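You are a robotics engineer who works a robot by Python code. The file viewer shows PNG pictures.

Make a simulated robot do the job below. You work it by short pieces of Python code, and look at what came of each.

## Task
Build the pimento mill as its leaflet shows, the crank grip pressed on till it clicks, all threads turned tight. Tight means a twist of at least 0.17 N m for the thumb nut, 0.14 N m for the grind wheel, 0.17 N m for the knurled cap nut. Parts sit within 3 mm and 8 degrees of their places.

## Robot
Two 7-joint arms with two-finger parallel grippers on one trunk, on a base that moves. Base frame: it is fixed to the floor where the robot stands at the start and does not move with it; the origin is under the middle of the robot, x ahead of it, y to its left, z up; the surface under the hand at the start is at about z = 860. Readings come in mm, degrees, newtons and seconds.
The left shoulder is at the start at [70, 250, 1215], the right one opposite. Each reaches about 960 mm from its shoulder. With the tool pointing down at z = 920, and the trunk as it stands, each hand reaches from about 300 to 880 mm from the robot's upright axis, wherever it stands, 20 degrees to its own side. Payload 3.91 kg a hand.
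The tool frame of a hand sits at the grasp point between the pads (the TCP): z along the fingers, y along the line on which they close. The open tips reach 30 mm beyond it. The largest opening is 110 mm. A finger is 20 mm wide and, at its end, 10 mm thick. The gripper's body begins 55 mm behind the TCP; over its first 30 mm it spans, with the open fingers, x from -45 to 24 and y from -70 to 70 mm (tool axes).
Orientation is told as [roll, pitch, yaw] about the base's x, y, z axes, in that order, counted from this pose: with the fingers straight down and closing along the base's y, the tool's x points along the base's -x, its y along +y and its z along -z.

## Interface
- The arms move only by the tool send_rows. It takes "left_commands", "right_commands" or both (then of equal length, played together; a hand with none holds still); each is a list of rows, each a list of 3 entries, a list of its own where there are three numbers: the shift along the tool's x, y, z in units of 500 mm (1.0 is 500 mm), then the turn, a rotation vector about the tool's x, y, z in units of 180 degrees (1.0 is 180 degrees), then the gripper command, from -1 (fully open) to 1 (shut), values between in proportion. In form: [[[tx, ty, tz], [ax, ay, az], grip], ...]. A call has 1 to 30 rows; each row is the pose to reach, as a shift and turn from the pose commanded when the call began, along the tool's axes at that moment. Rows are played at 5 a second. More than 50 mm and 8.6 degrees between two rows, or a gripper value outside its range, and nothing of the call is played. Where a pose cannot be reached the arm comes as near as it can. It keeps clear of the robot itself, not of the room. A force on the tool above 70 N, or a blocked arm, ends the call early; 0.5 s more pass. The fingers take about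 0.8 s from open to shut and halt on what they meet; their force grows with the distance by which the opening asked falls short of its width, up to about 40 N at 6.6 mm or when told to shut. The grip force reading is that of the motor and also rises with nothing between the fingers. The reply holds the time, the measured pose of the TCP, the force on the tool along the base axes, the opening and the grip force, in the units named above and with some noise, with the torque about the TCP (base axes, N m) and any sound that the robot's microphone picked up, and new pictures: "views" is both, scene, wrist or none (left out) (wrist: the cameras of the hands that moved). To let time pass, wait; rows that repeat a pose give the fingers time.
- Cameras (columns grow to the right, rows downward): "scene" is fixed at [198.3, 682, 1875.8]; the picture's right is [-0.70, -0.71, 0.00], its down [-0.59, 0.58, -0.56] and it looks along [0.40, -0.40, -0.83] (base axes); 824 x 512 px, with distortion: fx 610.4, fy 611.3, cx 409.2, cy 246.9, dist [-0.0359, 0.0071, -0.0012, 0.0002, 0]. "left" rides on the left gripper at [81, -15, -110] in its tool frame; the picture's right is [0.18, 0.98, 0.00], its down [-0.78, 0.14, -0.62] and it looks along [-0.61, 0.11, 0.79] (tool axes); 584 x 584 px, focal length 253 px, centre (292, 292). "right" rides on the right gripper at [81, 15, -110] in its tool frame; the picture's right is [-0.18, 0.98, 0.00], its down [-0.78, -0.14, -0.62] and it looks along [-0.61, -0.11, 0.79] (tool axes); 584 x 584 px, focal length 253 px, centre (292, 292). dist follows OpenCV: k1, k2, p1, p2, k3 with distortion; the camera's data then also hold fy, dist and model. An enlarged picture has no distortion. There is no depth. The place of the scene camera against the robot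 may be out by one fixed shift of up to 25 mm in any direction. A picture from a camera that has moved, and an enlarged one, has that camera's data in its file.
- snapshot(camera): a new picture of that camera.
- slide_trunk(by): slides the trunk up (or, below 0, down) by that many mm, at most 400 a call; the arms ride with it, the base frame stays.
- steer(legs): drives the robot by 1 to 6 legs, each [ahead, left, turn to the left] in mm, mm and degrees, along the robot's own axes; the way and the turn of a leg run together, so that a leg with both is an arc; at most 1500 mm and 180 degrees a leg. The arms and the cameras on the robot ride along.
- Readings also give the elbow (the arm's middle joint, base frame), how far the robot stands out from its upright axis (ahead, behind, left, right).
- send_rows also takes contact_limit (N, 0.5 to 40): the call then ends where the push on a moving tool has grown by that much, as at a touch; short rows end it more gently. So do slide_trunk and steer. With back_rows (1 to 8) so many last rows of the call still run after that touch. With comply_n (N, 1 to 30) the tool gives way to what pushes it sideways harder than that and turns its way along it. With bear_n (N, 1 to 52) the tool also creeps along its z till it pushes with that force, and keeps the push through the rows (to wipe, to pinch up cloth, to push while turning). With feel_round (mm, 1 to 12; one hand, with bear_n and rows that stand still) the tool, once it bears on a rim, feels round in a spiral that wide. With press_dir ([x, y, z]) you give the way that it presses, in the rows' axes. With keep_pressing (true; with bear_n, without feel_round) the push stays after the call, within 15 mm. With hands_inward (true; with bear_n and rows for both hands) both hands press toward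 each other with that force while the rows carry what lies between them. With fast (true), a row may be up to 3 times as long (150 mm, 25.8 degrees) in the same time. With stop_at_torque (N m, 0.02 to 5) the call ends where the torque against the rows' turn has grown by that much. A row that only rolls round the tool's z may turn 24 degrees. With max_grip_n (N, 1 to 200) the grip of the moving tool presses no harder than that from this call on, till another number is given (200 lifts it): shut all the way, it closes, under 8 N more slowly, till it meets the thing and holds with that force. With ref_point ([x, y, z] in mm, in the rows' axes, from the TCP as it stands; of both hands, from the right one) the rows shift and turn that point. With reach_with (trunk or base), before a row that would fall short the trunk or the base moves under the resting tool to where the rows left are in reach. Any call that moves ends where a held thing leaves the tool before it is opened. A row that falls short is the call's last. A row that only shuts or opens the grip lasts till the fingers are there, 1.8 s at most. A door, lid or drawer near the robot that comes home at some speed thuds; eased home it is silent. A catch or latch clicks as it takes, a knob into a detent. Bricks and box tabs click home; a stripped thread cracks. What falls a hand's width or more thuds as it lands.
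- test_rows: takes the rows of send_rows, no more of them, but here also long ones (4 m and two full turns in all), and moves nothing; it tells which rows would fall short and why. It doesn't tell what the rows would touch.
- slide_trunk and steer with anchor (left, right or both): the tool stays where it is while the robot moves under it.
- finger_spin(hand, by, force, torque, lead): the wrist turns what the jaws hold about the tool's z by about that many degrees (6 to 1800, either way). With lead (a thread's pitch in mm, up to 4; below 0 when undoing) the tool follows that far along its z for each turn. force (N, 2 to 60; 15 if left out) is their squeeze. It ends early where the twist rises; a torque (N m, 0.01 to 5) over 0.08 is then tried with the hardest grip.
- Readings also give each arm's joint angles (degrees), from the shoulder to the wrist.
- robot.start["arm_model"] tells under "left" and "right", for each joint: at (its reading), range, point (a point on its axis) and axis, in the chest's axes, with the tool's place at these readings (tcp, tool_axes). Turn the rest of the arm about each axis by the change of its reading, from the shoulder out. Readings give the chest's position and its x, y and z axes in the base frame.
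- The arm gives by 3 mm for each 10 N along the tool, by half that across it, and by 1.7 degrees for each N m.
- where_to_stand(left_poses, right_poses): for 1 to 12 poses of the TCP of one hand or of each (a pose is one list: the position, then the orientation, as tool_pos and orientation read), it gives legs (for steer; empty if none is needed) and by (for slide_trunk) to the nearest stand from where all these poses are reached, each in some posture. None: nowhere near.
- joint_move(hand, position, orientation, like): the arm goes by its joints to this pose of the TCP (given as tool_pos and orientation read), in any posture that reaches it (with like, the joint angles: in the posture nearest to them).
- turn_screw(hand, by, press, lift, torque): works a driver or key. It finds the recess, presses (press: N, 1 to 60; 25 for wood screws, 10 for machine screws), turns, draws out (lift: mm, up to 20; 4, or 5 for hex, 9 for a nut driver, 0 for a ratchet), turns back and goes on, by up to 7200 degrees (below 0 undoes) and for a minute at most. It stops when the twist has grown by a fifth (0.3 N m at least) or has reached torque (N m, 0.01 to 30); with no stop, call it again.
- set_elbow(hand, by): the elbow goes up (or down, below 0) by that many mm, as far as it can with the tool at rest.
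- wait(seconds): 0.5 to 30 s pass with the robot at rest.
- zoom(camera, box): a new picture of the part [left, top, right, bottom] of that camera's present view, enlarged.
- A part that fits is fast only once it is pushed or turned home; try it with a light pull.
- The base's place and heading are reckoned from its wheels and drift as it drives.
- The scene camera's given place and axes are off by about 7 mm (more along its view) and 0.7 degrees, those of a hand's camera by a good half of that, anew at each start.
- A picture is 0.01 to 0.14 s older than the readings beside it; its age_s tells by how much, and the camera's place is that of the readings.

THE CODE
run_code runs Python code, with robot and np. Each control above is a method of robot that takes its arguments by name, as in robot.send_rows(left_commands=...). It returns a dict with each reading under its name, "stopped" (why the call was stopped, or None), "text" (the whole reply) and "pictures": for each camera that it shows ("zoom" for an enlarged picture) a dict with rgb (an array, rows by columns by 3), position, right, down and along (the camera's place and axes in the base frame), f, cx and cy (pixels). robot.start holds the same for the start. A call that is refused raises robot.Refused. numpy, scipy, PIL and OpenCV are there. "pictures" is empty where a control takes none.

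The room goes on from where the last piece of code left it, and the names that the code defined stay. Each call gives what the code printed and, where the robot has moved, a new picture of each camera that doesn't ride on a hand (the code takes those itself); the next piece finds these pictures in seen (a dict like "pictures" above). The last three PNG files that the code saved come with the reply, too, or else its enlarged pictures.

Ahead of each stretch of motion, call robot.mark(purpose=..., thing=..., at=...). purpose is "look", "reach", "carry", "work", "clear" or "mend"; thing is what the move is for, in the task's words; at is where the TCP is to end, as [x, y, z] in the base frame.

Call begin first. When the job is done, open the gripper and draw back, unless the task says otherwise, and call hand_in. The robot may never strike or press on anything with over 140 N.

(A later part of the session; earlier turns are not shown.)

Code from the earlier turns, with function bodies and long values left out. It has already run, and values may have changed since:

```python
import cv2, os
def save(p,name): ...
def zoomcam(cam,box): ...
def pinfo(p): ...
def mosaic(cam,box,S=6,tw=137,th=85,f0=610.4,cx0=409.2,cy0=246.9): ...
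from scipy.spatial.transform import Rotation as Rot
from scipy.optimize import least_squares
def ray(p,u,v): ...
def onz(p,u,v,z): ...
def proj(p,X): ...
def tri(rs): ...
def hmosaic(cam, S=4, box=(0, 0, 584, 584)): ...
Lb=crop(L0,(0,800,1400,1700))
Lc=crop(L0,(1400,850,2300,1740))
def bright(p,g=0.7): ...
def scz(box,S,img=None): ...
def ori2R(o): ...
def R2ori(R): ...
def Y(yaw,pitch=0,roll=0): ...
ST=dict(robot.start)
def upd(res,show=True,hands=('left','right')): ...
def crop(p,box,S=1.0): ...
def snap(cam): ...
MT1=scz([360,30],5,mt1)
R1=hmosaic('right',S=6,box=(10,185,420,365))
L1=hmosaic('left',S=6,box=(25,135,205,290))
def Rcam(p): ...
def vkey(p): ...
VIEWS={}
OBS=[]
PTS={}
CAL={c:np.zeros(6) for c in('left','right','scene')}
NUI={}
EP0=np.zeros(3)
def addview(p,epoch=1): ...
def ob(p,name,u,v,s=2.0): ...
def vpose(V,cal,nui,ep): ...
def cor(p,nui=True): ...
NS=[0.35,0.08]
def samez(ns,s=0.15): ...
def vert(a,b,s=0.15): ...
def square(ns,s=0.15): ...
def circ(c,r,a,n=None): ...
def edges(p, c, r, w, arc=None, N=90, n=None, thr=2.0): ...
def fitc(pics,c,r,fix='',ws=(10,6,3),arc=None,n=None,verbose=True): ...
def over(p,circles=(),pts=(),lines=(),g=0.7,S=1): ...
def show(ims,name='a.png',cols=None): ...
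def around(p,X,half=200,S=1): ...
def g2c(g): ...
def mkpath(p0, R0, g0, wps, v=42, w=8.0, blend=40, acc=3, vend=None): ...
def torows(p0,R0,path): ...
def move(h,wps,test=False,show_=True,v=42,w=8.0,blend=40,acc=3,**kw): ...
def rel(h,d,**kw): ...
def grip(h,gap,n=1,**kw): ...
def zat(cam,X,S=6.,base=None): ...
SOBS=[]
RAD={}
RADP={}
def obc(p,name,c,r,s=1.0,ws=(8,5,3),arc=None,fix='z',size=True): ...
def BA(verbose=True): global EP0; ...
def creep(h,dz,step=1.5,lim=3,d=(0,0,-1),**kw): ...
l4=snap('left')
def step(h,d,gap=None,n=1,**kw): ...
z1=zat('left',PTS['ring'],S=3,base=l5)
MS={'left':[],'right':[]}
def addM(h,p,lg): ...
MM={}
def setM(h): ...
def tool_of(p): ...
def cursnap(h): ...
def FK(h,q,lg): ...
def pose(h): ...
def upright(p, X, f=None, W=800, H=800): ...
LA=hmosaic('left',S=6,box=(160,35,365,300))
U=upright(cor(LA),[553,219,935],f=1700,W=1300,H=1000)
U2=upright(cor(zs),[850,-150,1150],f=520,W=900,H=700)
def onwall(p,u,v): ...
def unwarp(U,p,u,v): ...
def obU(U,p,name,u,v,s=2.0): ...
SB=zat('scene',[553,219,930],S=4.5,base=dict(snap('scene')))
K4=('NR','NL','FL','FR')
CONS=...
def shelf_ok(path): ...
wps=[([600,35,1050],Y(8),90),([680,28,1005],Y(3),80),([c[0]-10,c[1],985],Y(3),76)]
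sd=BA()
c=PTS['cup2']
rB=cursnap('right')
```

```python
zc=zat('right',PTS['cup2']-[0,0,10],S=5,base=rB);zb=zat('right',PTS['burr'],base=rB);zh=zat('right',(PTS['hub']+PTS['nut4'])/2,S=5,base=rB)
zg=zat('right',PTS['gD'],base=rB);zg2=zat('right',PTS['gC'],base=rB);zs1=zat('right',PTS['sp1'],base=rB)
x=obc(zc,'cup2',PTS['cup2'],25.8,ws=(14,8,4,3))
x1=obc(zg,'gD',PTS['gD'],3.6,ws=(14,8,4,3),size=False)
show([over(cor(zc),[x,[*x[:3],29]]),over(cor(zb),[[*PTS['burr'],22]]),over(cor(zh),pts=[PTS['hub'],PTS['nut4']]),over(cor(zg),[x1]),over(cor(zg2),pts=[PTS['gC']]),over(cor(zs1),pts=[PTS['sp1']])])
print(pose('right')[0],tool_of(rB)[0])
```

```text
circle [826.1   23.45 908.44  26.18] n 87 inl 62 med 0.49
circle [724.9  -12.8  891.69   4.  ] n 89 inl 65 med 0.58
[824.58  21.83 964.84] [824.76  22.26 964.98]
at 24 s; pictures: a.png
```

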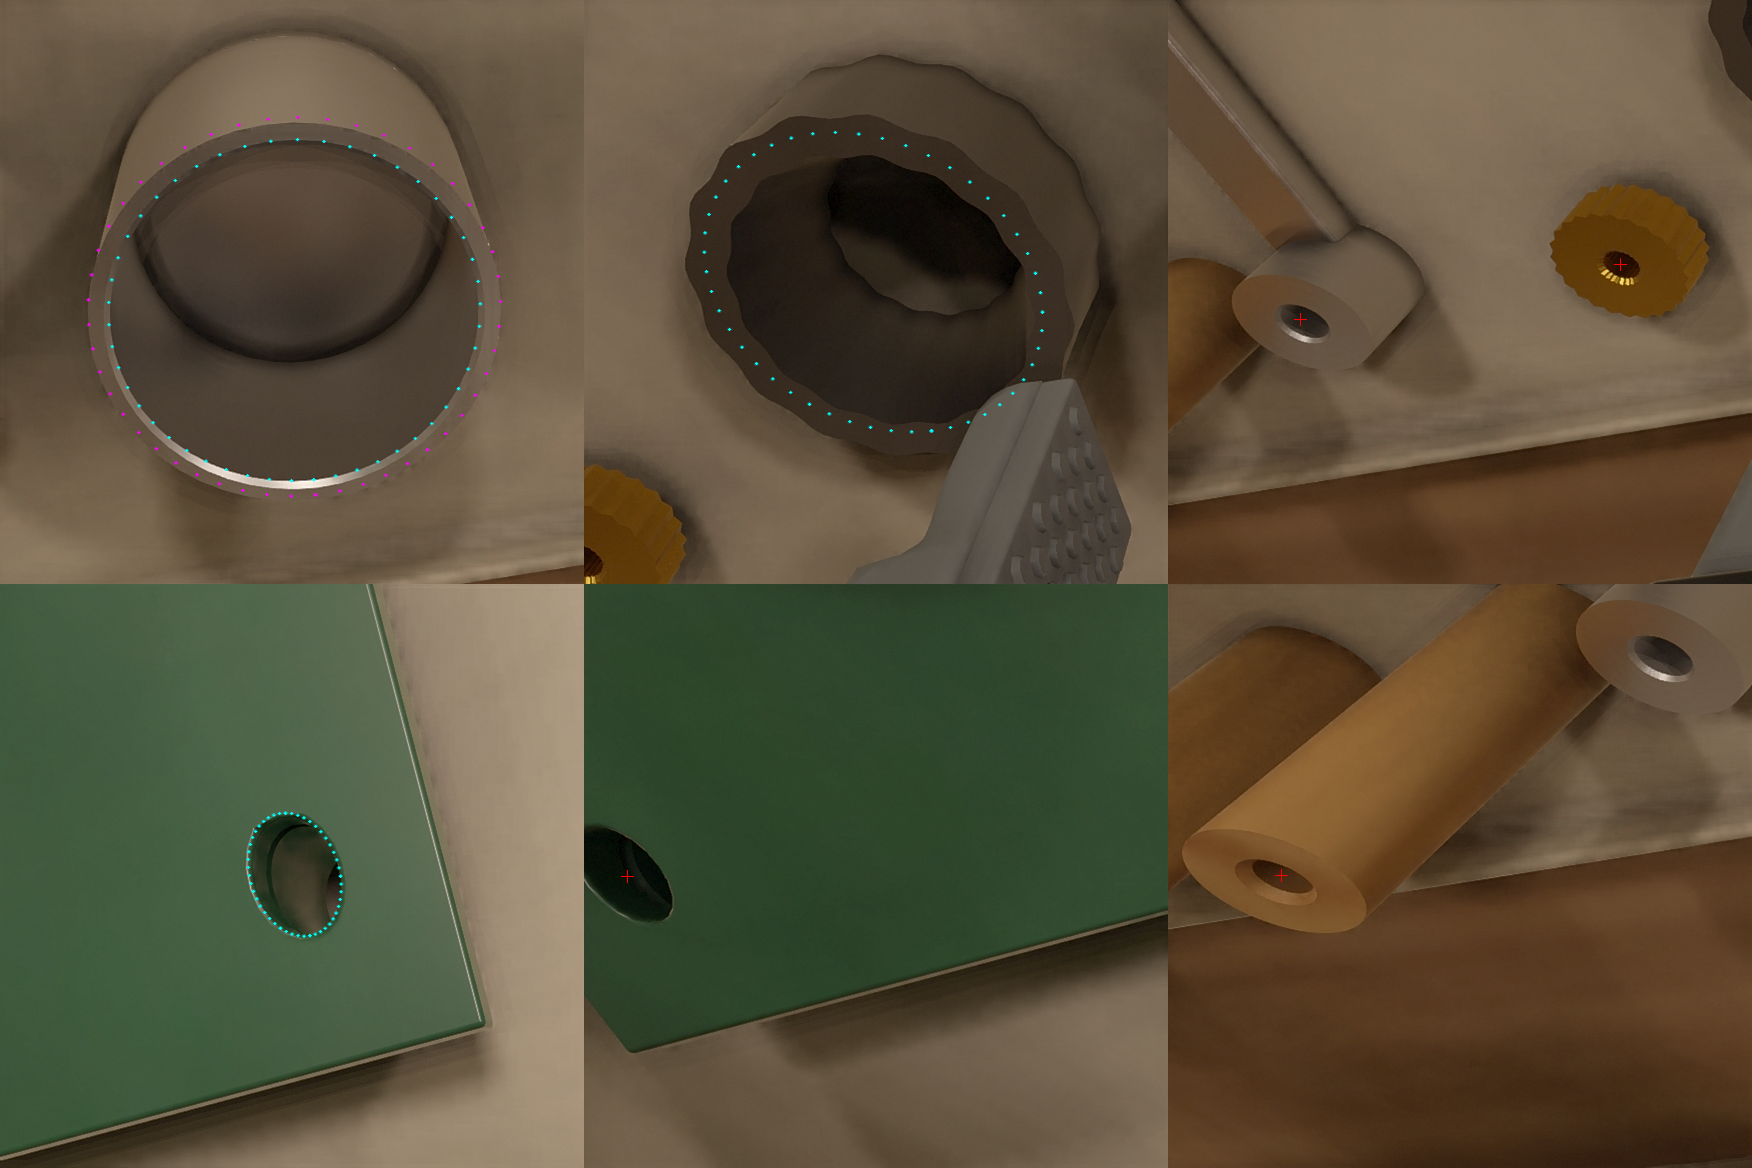

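```python
ob(zh,'hub',136,322);ob(zh,'nut4',452,267);ob(zs1,'sp1',108,297);ob(zg2,'gC',42,290,3);ob(zb,'burr',295,285,3)
SOBS[:]=[o for o in SOBS if o[1]!='cup2']
sd=BA()
def tgt(h,X):
    # shift that takes a world point (as the bundle knows it) into the frame of this hand's present readings
    s=cursnap(h);q=cor(s);q0=cor(s,False);t,R=tool_of(s)
    Xn=q0['position']+Rcam(q0)@Rcam(q).T@(np.array(X,float)-q['position'])
    return Xn-t+pose(h)[0]
c=tgt('right',PTS['cup2']);print(PTS['cup2'],c)
move('right',[([c[0],c[1],921],Y(3),72)],v=20)
grip('right',48,n=1)
rC=cursnap('right');zc=zat('right',PTS['cup2']-[0,0,5],S=3,base=rC)
q=cor(zc,False);x=fitc([q],PTS['cup2']+[0,0,1],29,fix='r',ws=(10,5,3));t,R=tool_of(rC);print('cup in tool',R.T@(x[:3]-t),t)
show([over(q,[x],[t+R@[sx,sy*29,30] for sx in(-10,10) for sy in(-1,1)],S=2)])
```

```text
left [-0.72  1.15 -0.27  0.02  0.33  0.25] +- [1.05 1.59 1.25 0.08 0.09 0.1 ]
right [-1.23 -1.52  4.99  0.17  0.04 -0.14] +- [1.15 1.6  1.4  0.11 0.1  0.11]
scene [ -1.04   5.27 -11.11  -0.46   0.56  -0.5 ] +- [3.03 2.82 2.9  0.15 0.15 0.14]
rms 0.38 size rms 0.46 nui rms [0.31 0.22 0.25 0.03 0.04 0.02]
[826.07  23.34 908.28] [825.99  22.97 908.35]
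t 25.9 stopped: None
  right [825.8, 22.8, 919.4] [-0.2, 0.1, 2.9] F [-0.4, 0.5, -0.3] T [0.03, 0.02, 0.0] gap 72.5 gf 0.1 elb [573.2, -248.9, 1154.2] q [  78.   36.  -85.   70.  -99.   84. -132.]
  >> right joints allow a turn about the tool's z of: [310.0, -40.0]
t 26.5 stopped: None
  right [826.0, 22.9, 919.5] [-0.2, 0.1, 2.9] F [0.6, -0.3, 0.2] T [0.03, 0.01, 0.03] gap 56.9 gf 34.2 elb [573.2, -252.0, 1153.2] q [  78.   36.  -85.   70.  -98.   84. -132.]
  >> right joints allow a turn about the tool's z of: [310.0, -40.0]
circle [829.99  22.4  904.25  29.  ] n 84 inl 47 med 0.91
cup in tool [-3.71 -1.71 17.1 ] [826.24  23.96 921.35]
at 27 s; pictures: scene, a.png
```

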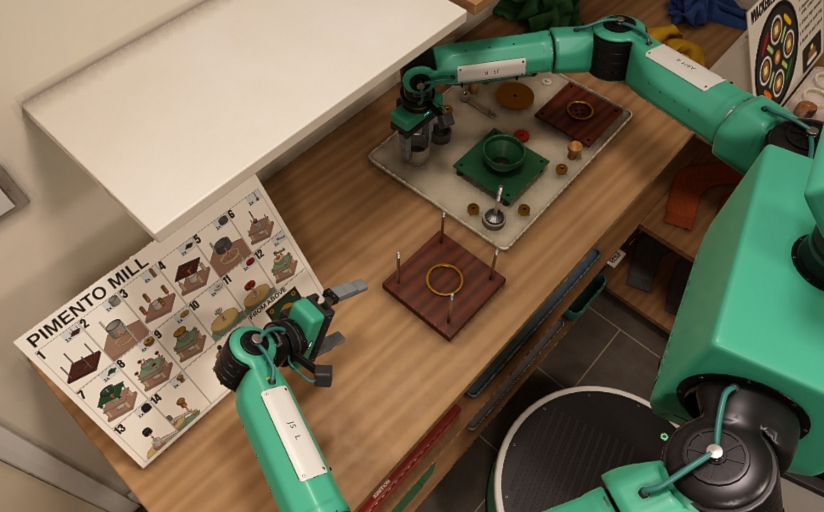

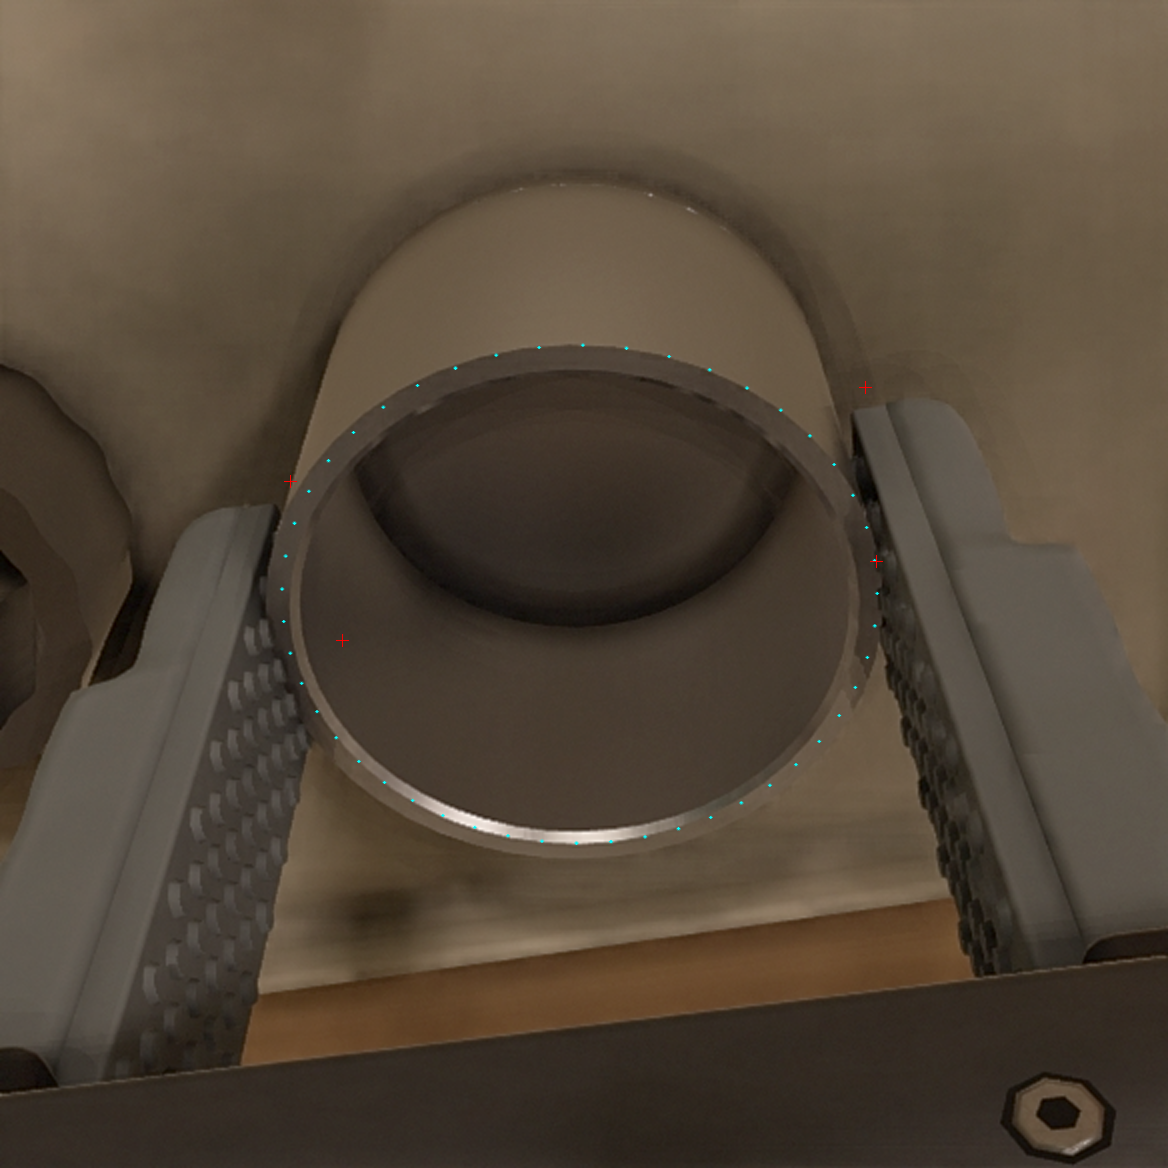

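```python
def clicks(p,uvs,z=None,r=None,n=None):
    z0=z if z is not None else 900
    P=np.array([onz(p,u,v,z0) for u,v in uvs]);f=least_squares(lambda x:np.linalg.norm(P[:,:2]-x[:2],axis=1)-x[2],[*P[:,:2].mean(0),np.ptp(P[:,0])/2]);c=np.array([f.x[0],f.x[1],z0]);rr=f.x[2]
    if r is not None: c=p['position']+(c-p['position'])*r/rr;rr=r
    return np.array([*c,rr])
def intool(p):
    # the picture with its camera given in the tool's frame
    t,Rm=MM[p['cam']];cal=CAL[p['cam']];R=Rm@Rot.from_rotvec(np.radians(cal[3:])).as_matrix()
    q=dict(p);q.update(position=t+Rm@cal[:3],right=R[:,0],down=R[:,1],along=R[:,2]);return q
FO=[(R1,1153,463,1,-1,110.1),(R1,1220,608,-1,-1,110.1),(R1,2256,288,1,1,110.1),(R1,2245,453,-1,1,110.1),(zc,277/2,505/2,1,-1,56.9),(zc,853/2,413/2,1,1,56.9),(zb,490,379,1,-1,76.3),(zb,547,528,-1,-1,76.3)]
def ffit():
    def f(x): return np.concatenate([proj(intool(p),[x[0]+sx*x[3],x[1]+sy*(g/2+x[4]),x[2]])-[u,v] for p,u,v,sx,sy,g in FO])
    s=least_squares(f,[0,0,30,10,0]);print('fingers x0,y0,ztip,half width,pad offset',s.x,s.fun);return s.x
ffit()
x=clicks(q,np.array([(583,345),(268,600),(583,857),(881,590),(400,390),(770,397),(360,778)])/2,r=29);x=fitc([q],x[:3],29,fix='r',ws=(3,2));print('cup in tool',R.T@(x[:3]-t))
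```

```text
fingers x0,y0,ztip,half width,pad offset [-1.58 -1.81 29.54  9.46  0.88] [ 0.34  0.65 -0.42 -0.51 -1.01 -0.93  1.3   1.91 -0.85 -0.14 -0.24 -0.4   0.5   0.48 -0.11 -1.36]
circle [827.84  22.17 909.03  29.  ] n 86 inl 80 med 0.12
cup in tool [-1.53 -1.83 12.33]
at 27 s; pictures: none, as the robot has not moved
```

```python
MM['right']=(np.array([81,15,-110.]),MM['right'][1]);MM['left']=(np.array([81,-15,-110.]),MM['left'][1])
FO+=[(Lb,1202,277,1,-1,109.9),(L1,1052,566,1,-1,109.9),(L1,1059,732,-1,-1,109.9),(Lc,866,399,1,1,109.9),(Lc,802,543,-1,1,109.9),(z1,123,215,1,-1,69.6),(z1,467,271,1,1,69.6)]
def fingercon(P,cal):
    r=[]
    for p,u,v,sx,sy,g in FO:
        t,Rm=MM[p['cam']];c=cal[0 if p['cam']=='left' else 1];R=Rm@Rot.from_rotvec(np.radians(c[3:])).as_matrix()
        X=R.T@(np.array([sx*9.46,sy*(g/2+0.88),29.6])-t-Rm@c[:3]);r+=[(p['cx']+p['f']*X[0]/X[2]-u)/2,(p['cy']+p['f']*X[1]/X[2]-v)/2]
    return np.array(r)
CONS[:]=[c for c in CONS if 881.8 not in c.__code__.co_consts]+[fingercon]
sd=BA();print(fingercon(None,[CAL['left'],CAL['right']])*2)
for n in('ringB','mNR','tNR','tFL','cup2','nut1','sp1'): print(n,PTS[n],sd[n])
print('tip height at the touch',cor(l4)['position'][2]-(-intool(l4)['position'][2]+30))
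def pose(h):
    t,R=tool_of(cursnap(h));R2=ori2R(ST[h+'_orientation']);off=np.mean([m[0] for m in MS[h]],0)-MM[h][0]
    P=np.array(ST[h+'_tool_pos'],float)+R2@off
    return (t+P)/2,Rot.from_matrix(np.array([R,R2])).mean().as_matrix()
q=intool(zc);xx=clicks(q,np.array([(583,345),(268,600),(583,857),(881,590),(400,390),(770,397),(360,778)])/2,z=12,r=29);cupT=fitc([q],xx[:3],29,fix='r',ws=(3,2))
p0,R0_=pose('right');print(p0);c=PTS['ringB']
robot.mark(purpose='carry',thing="the cup, into the base's ring",at=[c[0],c[1],940])
move('right',[(p0+[0,0,45],),([690,150,1046],),([610,205,1058],),([c[0],c[1],1050],),([c[0],c[1],965],)],blend=40)
rD=cursnap('right');save(rD,'a.png')
```

```text
left [ 0.49  1.14 -1.67  0.02  0.36  0.2 ] +- [0.26 0.24 0.26 0.08 0.08 0.06]
right [-1.08 -1.6   3.36  0.17  0.07 -0.15] +- [0.31 0.31 0.26 0.11 0.1  0.07]
scene [ -1.07   6.17 -13.54  -0.45   0.56  -0.52] +- [2.53 2.57 2.44 0.15 0.15 0.13]
rms 0.38 size rms 0.5 nui rms [0.5  0.23 0.29 0.03 0.05 0.02]
[ 0.2   0.56 -0.58 -0.51 -0.94 -0.8   1.28  2.07 -0.86 -0.16 -0.2  -0.37  0.44  0.41 -0.2  -1.34 -0.35  0.08 -0.35  1.08 -0.37 -0.59  0.43  0.76  1.17 -2.42
  2.73  1.15 -1.46  0.26]
ringB [553.77 218.82 889.23] [0.47 0.64 0.56]
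mNR [495.38 153.61 883.51] [0.5  0.74 0.59]
tNR [495.42 153.63 986.16] [0.5  0.75 0.49]
tFL [612.21 284.14 986.23] [0.53 0.63 0.49]
cup2 [825.4   24.04 909.09] [0.69 0.54 0.83]
nut1 [ 571.96 -173.38  880.41] [0.7  0.8  0.68]
sp1 [ 877.86 -223.88  923.86] [1.07 1.33 0.99]
tip height at the touch 883.7704388686875
circle [ 0.07 -0.02 12.36 29.  ] n 87 inl 78 med 0.16
[826.81  22.19 921.91]
t 30.4 stopped: None
  right [552.6, 217.5, 963.3] [-0.3, 0.1, 3.0] F [-0.6, -0.3, -0.7] T [0.0, -0.02, 0.02] gap 56.9 gf 33.6 elb [588.6, -150.3, 1155.3] q [  80.   22.  -88.  105. -100.   91.  -83.]
  >> right joints allow a turn about the tool's z of: [260.0, -90.0]
at 30 s; pictures: scene, a.png
```

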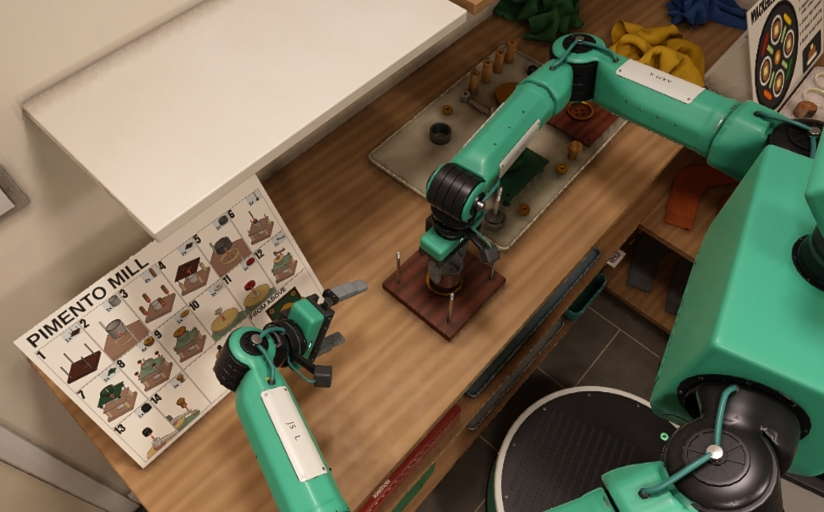

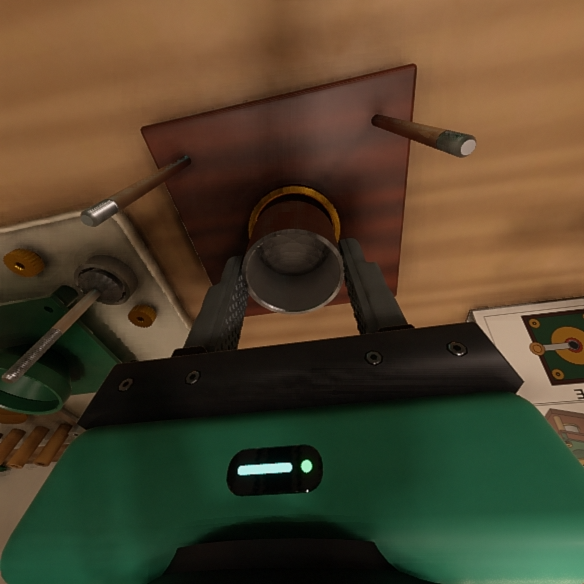

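```python
def gradimg(p,sig=1.2):
    im=(255*(p['rgb']/255.)**0.7).astype(np.float32);im=cv2.GaussianBlur(im,(0,0),sig)
    return cv2.Sobel(im,cv2.CV_32F,1,0)/8,cv2.Sobel(im,cv2.CV_32F,0,1)/8
def search(p,c,r,span=3,st=0.15,arc=None,rs=(0,),n=None,cap=6):
    gx,gy=gradimg(p);H,W=gx.shape[:2]
    a0=np.arctan2(*(p['position'][:2]-np.array(c[:2]))[::-1])
    a=a0+np.radians(np.concatenate([np.linspace(x,y,max(4,int(72*(y-x)/360))) for x,y in (arc or [(0,355)])]))
    d=np.arange(-span,span+1e-6,st);D=np.array([[x,y,0] for x in d for y in d]);best=None
    for dr in rs:
        C=circ(c,r+dr,a,n);t=proj(p,circ(c,r+dr,a+1e-3,n))-proj(p,C);t/=np.linalg.norm(t,axis=1)[:,None]
        uv=proj(p,C[None]+D[:,None])-0.5;u=np.clip(np.round(uv[...,0]).astype(int),0,W-1);v=np.clip(np.round(uv[...,1]).astype(int),0,H-1)
        g=np.linalg.norm(gx[v,u]*t[None,:,1,None]-gy[v,u]*t[None,:,0,None],axis=2);sc_=(np.tanh(g/cap)).mean(1);i=sc_.argmax()
        if best is None or sc_[i]>best[0]: best=(sc_[i],np.array(c)+D[i],r+dr)
    return best[1],best[2],best[0]
def find(p,c,r,span=3,arc=None,rs=(0,),fix='zr',n=None,cap=6,verbose=True):
    c1,r1,s=search(p,c,r,span,max(0.1,span/25),arc,rs,n,cap)
    if verbose: print('score %.2f'%s,end=' ')
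    return fitc([p],c1,r1,fix=fix,ws=(3,2),arc=arc,n=n,verbose=verbose)
zr=zat('right',PTS['ringB'],S=4.5,base=rD);zt1=zat('right',PTS['tNR'],base=rD);zt2=zat('right',PTS['tNL'],base=rD)
xr=find(cor(zr),PTS['ringB'],35,arc=[(-75,75)])
x1=find(cor(zt1),PTS['tNR'],1.9,rs=(-.2,-.1,0,.1),fix='z',cap=12);x2=find(cor(zt2),PTS['tNL'],1.9,rs=(-.2,-.1,0,.1),fix='z',cap=12)
cupT2=fitc([intool(zr)],cupT[:3],29,fix='r',ws=(3,2))
t,R=tool_of(rD);print('cup bottom by right cam',t+R@(cupT2[:3]+[0,0,42]))
zl=zat('left',PTS['ringB']+[0,0,30],S=5);Ul=upright(cor(zl),PTS['ringB']+[0,0,30],W=584,H=584)
show([over(cor(zr),[xr]),over(cor(zt1),[x1]),over(cor(zt2),[x2]),over(Ul,[[*PTS['ringB'],35],[*(t+R@(cupT2[:3]+[0,0,42])),29]])])
print(tool_of(rD)[0],pose('right')[0],vkey(zl),vkey(LA))
```

```text
score 1.00 circle [555.17 218.8  889.23  35.  ] n 37 inl 31 med 0.47
score 0.53 circle [497.2  151.42 986.16   2.03] n 86 inl 84 med 0.17
score 0.94 circle [489.89 278.57 986.27   2.03] n 89 inl 89 med 0.18
circle [ 0.12 -0.02 12.24 29.  ] n 59 inl 53 med 0.18
cup bottom by right cam [552.11 218.21 911.55]
[552.34 218.56 965.79] [552.8  217.56 965.4 ] ('left', np.float64(503.5), np.float64(531.4), np.float64(1062.6), np.float64(0.6071), np.float64(-0.6245), np.float64(-0.4913)) ('left', np.float64(504.1), np.float64(529.9), np.float64(1061.1), np.float64(0.6057), np.float64(-0.624), np.float64(-0.4938))
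at 30 s; pictures: a.png
```

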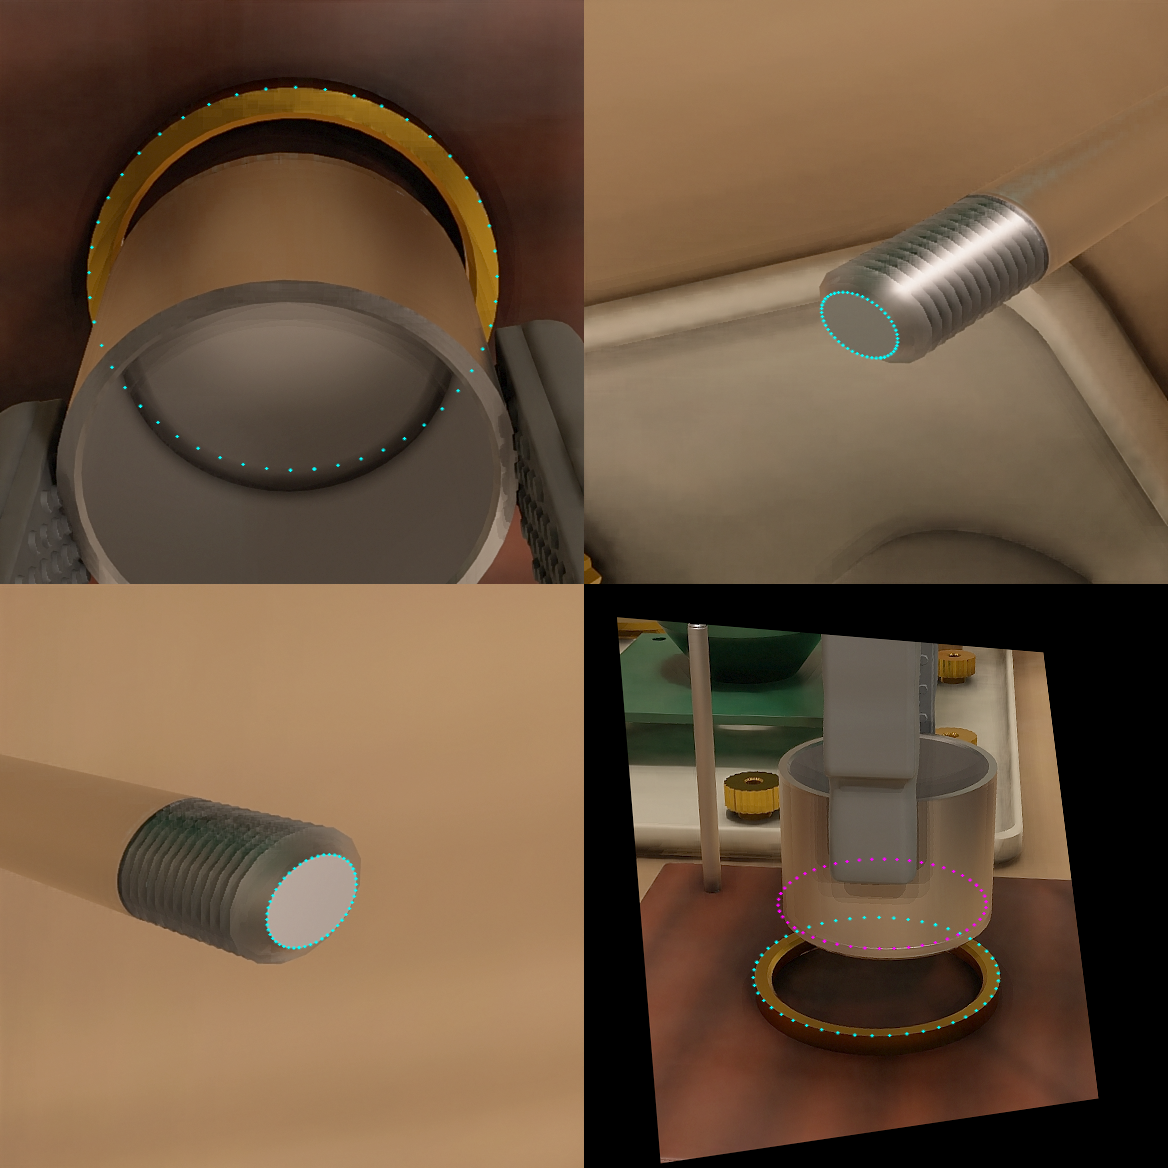

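```python
def obf(p,name,r,span=3.5,s=1.0,arc=None,rs=(0,),cap=8,fix='z',c=None,size=False):
    q=cor(p);x=find(q,PTS[name] if c is None else c,r,span,arc,rs,fix,cap=cap);u,v=proj(q,x[:3]);k=addview(p)
    OBS[:]=[o for o in OBS if not(o[0]==k and o[1]==name)];ob(p,name,u,v,s);PTS.setdefault(name,x[:3].copy())
    if size:
        SOBS[:]=[o for o in SOBS if not(o[0]==k and o[1]==name)]
        SOBS.append((k,name,x[3]/np.linalg.norm(x[:3]-q['position']),0.35*s/p['f']));RAD.setdefault(name,x[3])
    return x
def pnp(p,extra=0.12):
    k=addview(p);V=VIEWS[k];O=[o for o in OBS if o[0]==k]
    def f(n,det=False):
        o,R=vpose(V,CAL[V['cam']],n,EP0);r=[]
        for _,m,x,y,s in O:
            X=R.T@(PTS[m]-o);e=np.array([X[0]/X[2]-x,X[1]/X[2]-y]);r+=list(e*X[2] if det else e/np.hypot(s,extra/X[2]))
        return np.array(r) if det else np.concatenate([r,n/[1.3,1.3,1.3,.08,.08,.08]])
    s=least_squares(f,np.zeros(6),loss='soft_l1',f_scale=2);NUI[k]=s.x;print('pnp shift',V['R']@s.x[:3],s.x[3:],'res mm',f(s.x,True))
def truepose(h):
    s=cursnap(h);q=cor(s);qt=intool(s);R=Rcam(q)@Rcam(qt).T;return q['position']-R@qt['position'],R
obf(zt1,'tNR',2.0,cap=12);obf(zt2,'tNL',2.0,cap=12);obf(zr,'ringB',35,arc=[(-75,75)],s=2)
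pnp(rD);print(truepose('right')[0],R2ori(truepose('right')[1]))
NS[:]=[1.1,0.08];sd=BA()
for n in('ringB','tNR','tNL','tFR','tFL'): print(n,PTS[n])
print(np.linalg.norm(PTS['mNR']-PTS['mNL']))
t,R=truepose('right');print(t,R2ori(R),'cup bottom',t+R@(cupT2[:3]+[0,0,43]))
```

```text
score 0.53 circle [497.2  151.42 986.16   2.03] n 86 inl 84 med 0.17
score 0.93 circle [489.89 278.57 986.27   2.03] n 89 inl 89 med 0.18
score 0.99 circle [555.61 218.73 889.23  35.38] n 37 inl 37 med 0.14
pnp shift [-0.91  0.04 -2.32] [-0.   -0.02  0.06] res mm [ 0.   -0.1   0.    0.06 -0.02  0.13]
[551.43 218.54 963.47] [-0.31  0.14  2.97]
left [ 0.53  1.13 -1.72  0.02  0.35  0.2 ] +- [0.25 0.23 0.26 0.07 0.08 0.06]
right [-1.04 -1.69  3.37  0.14  0.05 -0.14] +- [0.29 0.28 0.26 0.09 0.09 0.06]
scene [ -0.99   6.02 -13.49  -0.45   0.56  -0.51] +- [2.65 2.67 2.67 0.14 0.14 0.12]
rms 0.39 size rms 0.46 nui rms [0.66 0.58 0.43 0.02 0.03 0.02]
ringB [553.86 218.87 889.65]
tNR [495.61 153.61 986.63]
tNL [488.64 277.31 986.71]
tFR [619.17 160.49 986.66]
tFL [612.28 284.22 986.67]
123.901623236051
[551.54 218.57 963.97] [-0.32  0.14  3.  ] cup bottom [551.3  218.23 908.73]
at 30 s; pictures: none, as the robot has not moved
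```

```python
_pose0=pose
def pose(h):
    if vkey(cursnap(h)) in NUI: return truepose(h)
    return _pose0(h)
Rd=Y(3);tip=cupT2[:3]+[0,0,43]
c=PTS['ringB'];T=np.array([c[0],c[1],894])-Rd@tip
move('right',[(T,Rd)],v=12)
creep('right',14,step=2,lim=4)
rE=cursnap('right');zl=zat('left',PTS['ringB']+[0,0,20],S=5);Ul=upright(cor(zl),PTS['ringB']+[0,0,20],W=584,H=584)
zr=zat('right',PTS['ringB'],S=3.5,base=rE)
show([zr,over(Ul,[[*PTS['ringB'],35]])]);print(pose('right')[0])
```

```text
t 31.7 stopped: None
  right [556.0, 218.0, 948.2] [0.0, -0.3, 2.9] F [0.4, -0.4, -0.5] T [-0.02, -0.03, 0.0] gap 56.9 gf 33.8 elb [586.2, -154.4, 1147.4] q [  78.   22.  -89.  104. -102.   90.  -84.]
  >> right joints allow a turn about the tool's z of: [260.0, -80.0]
t 33.6 stopped: stopped in row 7 (right hand): the force on the tool changed by as much as was asked; the commanded pose now lies on the row's line, as far along as the tool got
  right [555.1, 220.0, 938.5] [0.0, -0.2, 2.9] F [-0.6, -1.2, -0.3] T [-0.03, 0.05, 0.02] gap 56.9 gf 33.7 elb [589.5, -148.6, 1141.2] q [  78.   22.  -89.  104. -102.   89.  -84.]
  >> right joints allow a turn about the tool's z of: [270.0, -80.0]
  >> stopped in row 7 (right hand): the force on the tool changed by as much as was asked; the commanded pose now lies on the row's line, as far along as the tool got
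[555.51 219.16 940.41]
at 34 s; pictures: scene, a.png
```

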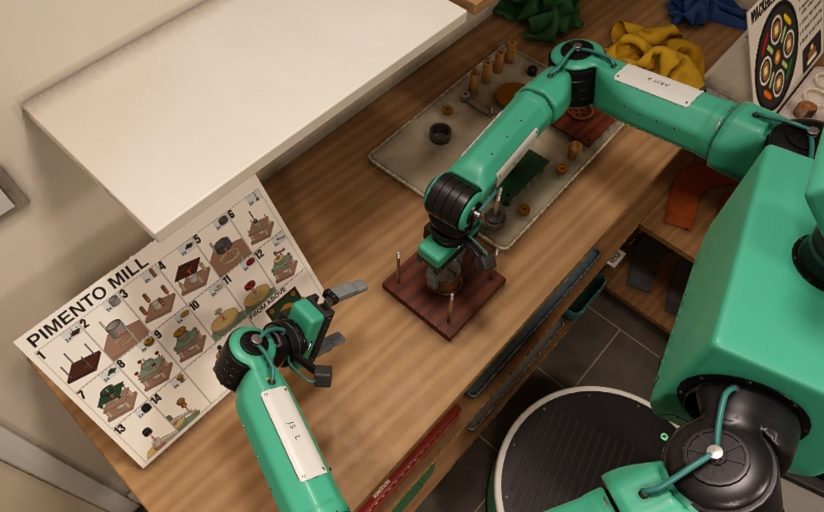

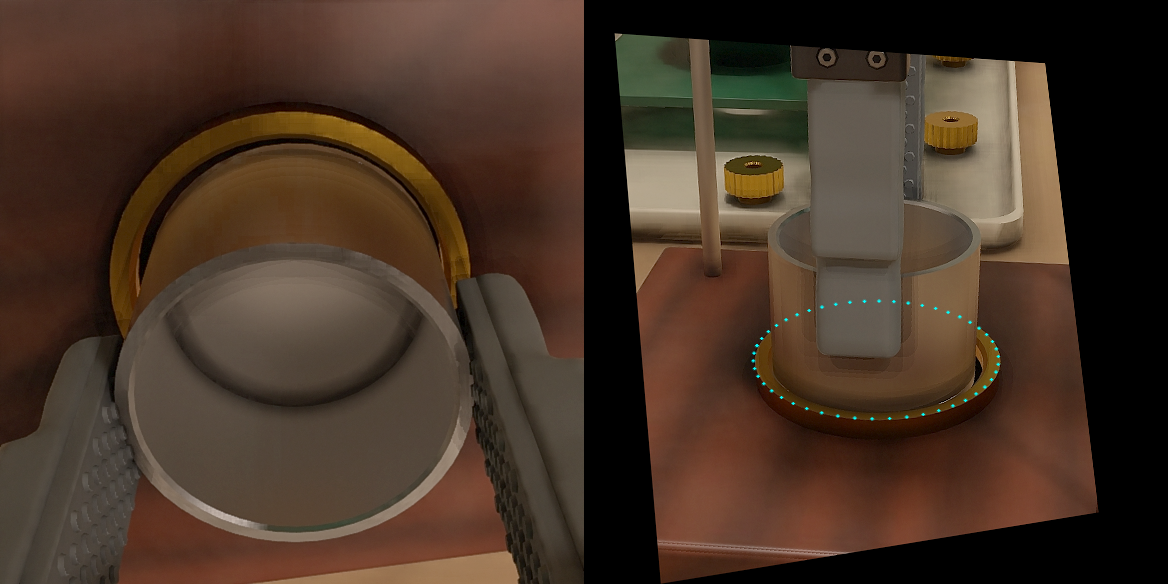

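```python
def mill_pnp(h='right',names=('tNR','tNL'),ring=False,span=4):
    s=cursnap(h);ims=[]
    for n in names:
        z=zat(h,PTS[n],base=s);x=obf(z,n,2.03,span=span,cap=12);ims.append(over(cor(z),[x]))
    pnp(s);return ims
obf(zr,'ringB',35,arc=[(-70,70)],s=2);pnp(rE)
q=intool(zr);x=fitc([q],cupT2[:3],29,fix='r',ws=(3,2));xr=find(q,np.linalg.solve(truepose('right')[1],PTS['ringB']-truepose('right')[0]),35,arc=[(-70,70)],fix='r')
print('cup top above ring top',xr[2]-x[2],'offset',xr[:2]-x[:2])
robot.mark(purpose='clear',thing='the cup',at=[554,219,1030])
grip('right',70)
p0,_=pose('right');c=PTS['sp1']
robot.mark(purpose='reach',thing='the first spacer (leaflet step 3)',at=[c[0],c[1],932])
move('right',[([p0[0],p0[1],1032],Y(3),66),([650,120,1036],Y(3),55),([730,-10,1000],Y(3),45),([c[0],c[1],990],Y(3),36),([c[0],c[1],972],)],blend=30)
rF=cursnap('right');save(rF,'a.png')
```

```text
score 0.99 circle [554.74 218.4  889.65  35.13] n 35 inl 35 med 0.14
pnp shift [-0.6   0.39 -0.34] [0.01 0.   0.  ] res mm [ 0.03 -0.07]
circle [ 0.14  0.01 12.27 29.  ] n 89 inl 83 med 0.17
score 1.00 circle [ 1.22 -0.55 50.18 35.  ] n 35 inl 35 med 0.15
cup top above ring top 37.91280285678325 offset [ 1.07 -0.55]
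t 34.1 stopped: None
  right [554.9, 220.1, 938.4] [-0.1, -0.1, 2.9] F [-0.2, -0.2, -0.4] T [-0.01, -0.02, -0.03] gap 69.5 gf 0.0 elb [586.5, -153.5, 1140.0] q [  78.   22.  -89.  104. -102.   89.  -84.]
  >> right joints allow a turn about the tool's z of: [270.0, -80.0]
t 39.3 stopped: None
  right [879.0, -222.1, 966.8] [0.4, -0.3, 3.1] F [-1.0, 0.4, 0.3] T [0.01, 0.0, 0.01] gap 35.9 gf 0.1 elb [527.4, -353.7, 1183.4] q [  80.   53.  -82.   60.  -95.   87. -160.]
  >> right joints allow a turn about the tool's z of: [330.0, -10.0]
at 39 s; pictures: scene, a.png
```

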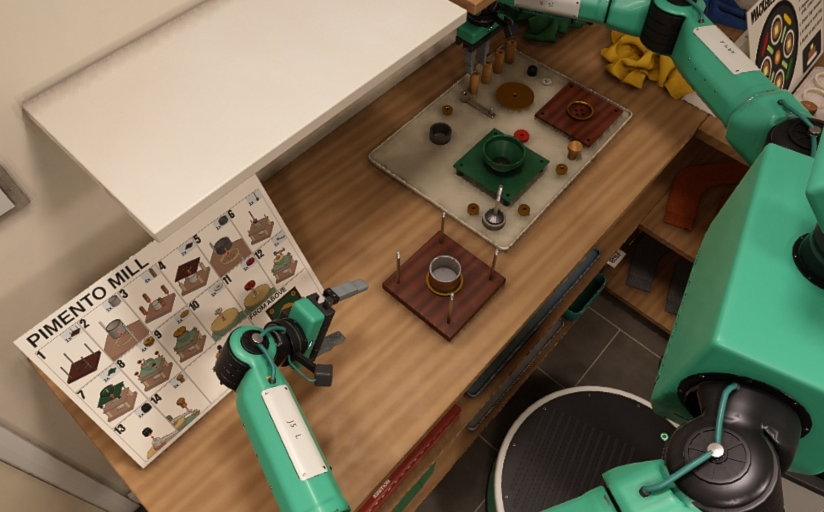

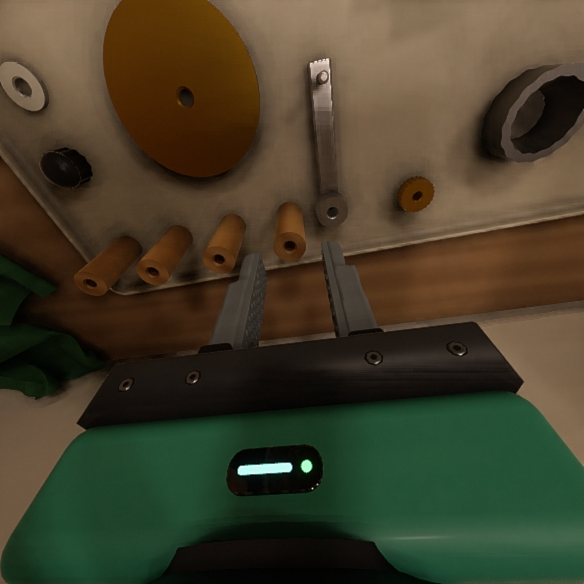

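```python
Z={}
for n in('sp1','sp2','sp3','sp4','hub','nut4','wash','lid','pin'): Z[n]=zat('right',PTS[n],base=rF,S=6)
ims=[]
for n in('sp1','sp2','sp3','sp4'):
    x=obf(Z[n],n,10.5,span=4,rs=(-.6,-.3,0,.3,.6),size=True,cap=4);ims.append(over(cor(Z[n]),[x,[*x[:2],866.7,x[3]]]))
x=obf(Z['hub'],'hub',11.5,span=4,rs=(-1,-.5,0,.5,1),cap=4);ims.append(over(cor(Z['hub']),[x]))
x=obf(Z['nut4'],'nut4',4,span=4,rs=(-.6,-.3,0,.3,.6),cap=8,s=2);ims.append(over(cor(Z['nut4']),[x,[*x[:3],12]]))
x=obf(Z['wash'],'wash',11,span=5,rs=(-1,-.5,0,.5,1),size=True);ims.append(over(cor(Z['wash']),[x]))
x=obf(Z['lid'],'lid',4.8,span=4,rs=(-.6,-.3,0,.3,.6));ims.append(over(cor(Z['lid']),[x]))
ims.append(over(cor(Z['pin']),pts=[PTS['pin']]))
show(ims)
```

```text
score 0.90 circle [ 878.09 -223.2   924.06   11.01] n 87 inl 85 med 0.1
score 0.84 circle [ 882.   -273.2   924.06   11.02] n 83 inl 81 med 0.08
score 0.88 circle [ 885.93 -323.28  924.05   11.04] n 86 inl 84 med 0.14
score 0.84 circle [ 889.85 -373.39  924.05   11.05] n 85 inl 84 med 0.11
score 0.79 circle [ 874.21 -188.96  883.19   12.06] n 83 inl 81 med 0.11
score 0.71 circle [ 870.28 -124.65  880.72    3.41] n 89 inl 64 med 0.71
score 0.87 circle [ 774.19 -379.35  870.28   12.01] n 78 inl 77 med 0.1
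score 0.73 circle [ 791.8  -276.92  878.76    4.35] n 89 inl 86 med 0.17
at 39 s; pictures: a.png
```

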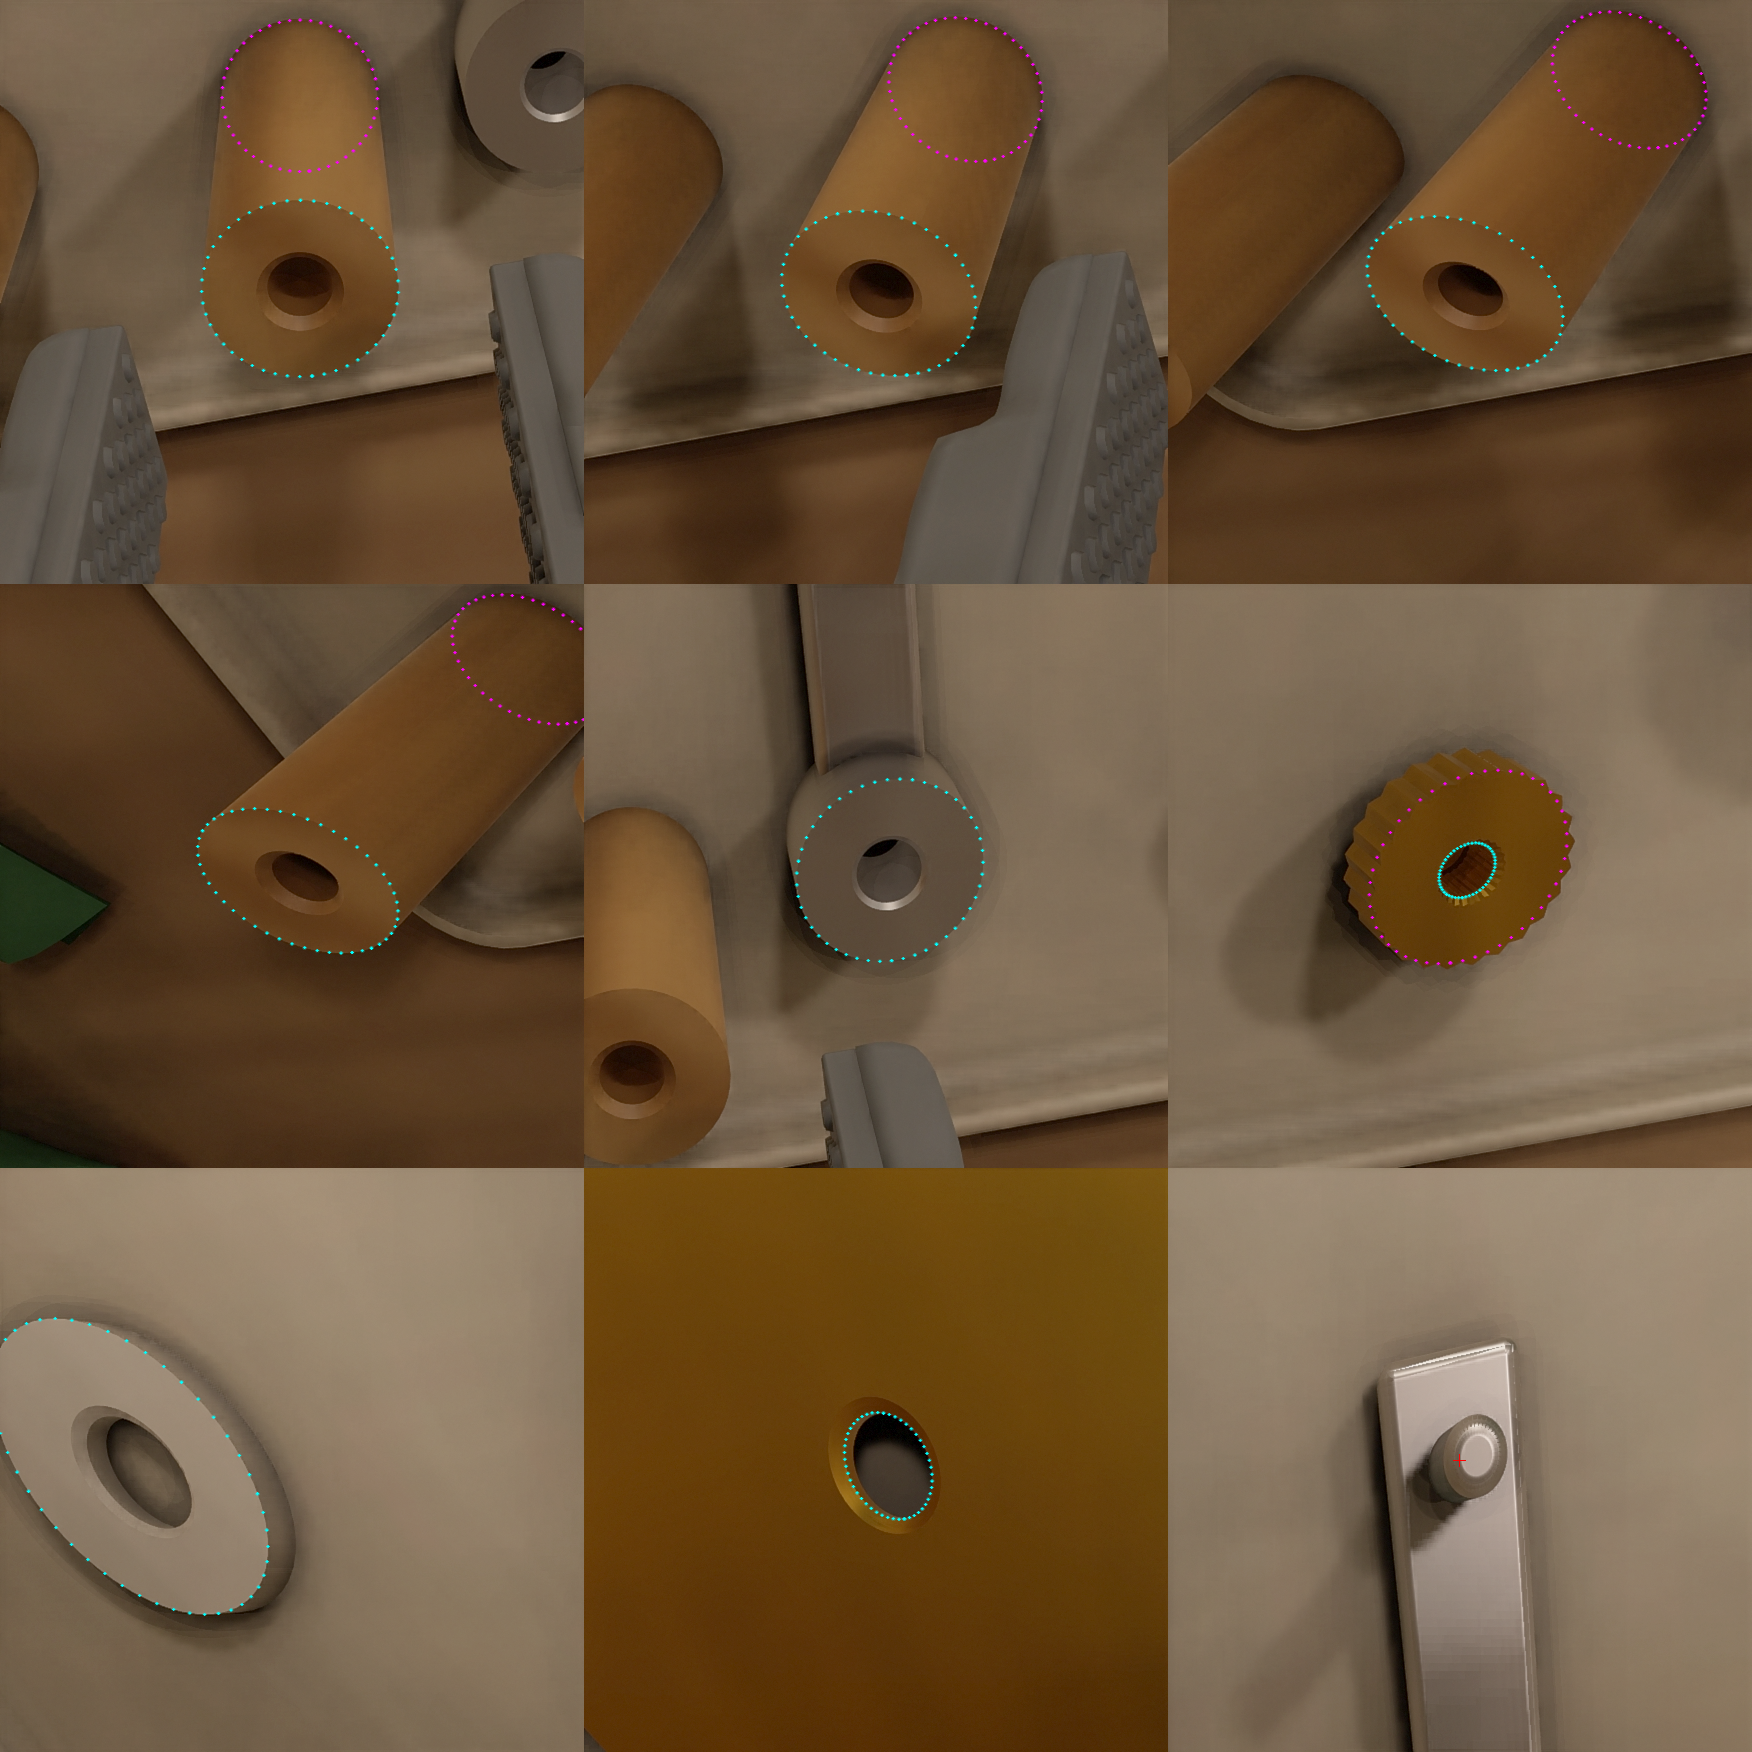

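```python
def rob(p,name,u,v,s=2):
    k=addview(p);OBS[:]=[o for o in OBS if not(o[0]==k and o[1]==name)];ob(p,name,u,v,s)
rob(Z['lid'],'lid',300.5,297);rob(Z['nut4'],'nut4',304,285);rob(Z['pin'],'pin',309,287)
for n in('sp1','sp2','sp3','sp4'): RADP[n]=(11,0.05)
RADP['wash']=(12,0.1)
sd=BA()
for n in('sp1','sp2','sp3','sp4','hub','pin','wash','lid','nut4'): print(n,PTS[n],sd[n])
print(truepose('right')[0],R2ori(truepose('right')[1]))
def held(r,c0,arc=None,S=5,span=3,fix='r',cap=4,rs=(0,)):
    s=cursnap('right');t,R=tool_of(s);z=zat('right',t+R@np.array(c0,float),S=S,base=s);q=intool(z)
    x=find(q,c0,r,span,arc,rs,fix=fix,cap=cap);return x,q
def take_spacer(n):
    c=PTS[n];move('right',[([c[0],c[1],c[2]+6],Y(3),33)],v=20);grip('right',14)
    x,q=held(11,[0,0,6],span=3);return x,q
spT,q=take_spacer('sp1');show([over(q,[spT,[*(spT[:3]+[0,0,57.5]),11]])])
```

```text
left [ 0.5   1.12 -1.73  0.01  0.36  0.2 ] +- [0.24 0.23 0.26 0.07 0.07 0.06]
right [-1.02 -1.67  3.39  0.15  0.04 -0.13] +- [0.28 0.27 0.26 0.09 0.09 0.06]
scene [ -0.82   6.1  -12.66  -0.44   0.55  -0.54] +- [2.58 2.58 2.55 0.13 0.14 0.11]
rms 0.39 size rms 0.34 nui rms [0.67 0.49 0.4  0.02 0.03 0.03]
sp1 [ 877.91 -223.71  924.14] [0.72 0.74 0.67]
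sp2 [ 881.75 -273.6   924.14] [0.76 0.77 0.68]
sp3 [ 885.6  -323.55  924.14] [0.8  0.83 0.68]
sp4 [ 889.43 -373.52  924.14] [0.85 0.91 0.69]
hub [ 873.8  -189.6   884.01] [0.74 0.73 0.74]
pin [ 792.73 -193.47  891.29] [0.69 0.72 0.82]
wash [ 773.98 -379.89  869.84] [0.82 1.   0.97]
lid [ 791.52 -277.62  878.85] [0.74 0.83 0.96]
nut4 [ 870.22 -124.77  881.11] [0.73 0.69 0.64]
[ 879.25 -222.06  969.9 ] [ 0.46 -0.37  3.14]
t 40.7 stopped: None
  right [876.2, -224.6, 928.2] [0.1, 0.3, 3.1] F [0.1, 0.7, -0.8] T [0.01, -0.01, 0.02] gap 33.9 gf 0.0 elb [527.9, -350.5, 1165.0] q [  77.   52.  -82.   59.  -95.   84. -160.]
  >> right joints allow a turn about the tool's z of: [330.0, -10.0]
t 41.2 stopped: None
  right [876.1, -224.9, 928.6] [0.0, 0.4, 3.1] F [0.1, 0.2, -0.4] T [-0.02, -0.01, 0.03] gap 20.7 gf 29.3 elb [527.9, -350.5, 1165.0] q [  77.   52.  -82.   59.  -95.   84. -160.]
  >> right joints allow a turn about the tool's z of: [330.0, -10.0]
score 0.79 circle [-1.78 -0.05  6.91 11.  ] n 88 inl 78 med 0.21
at 41 s; pictures: scene, a.png
```

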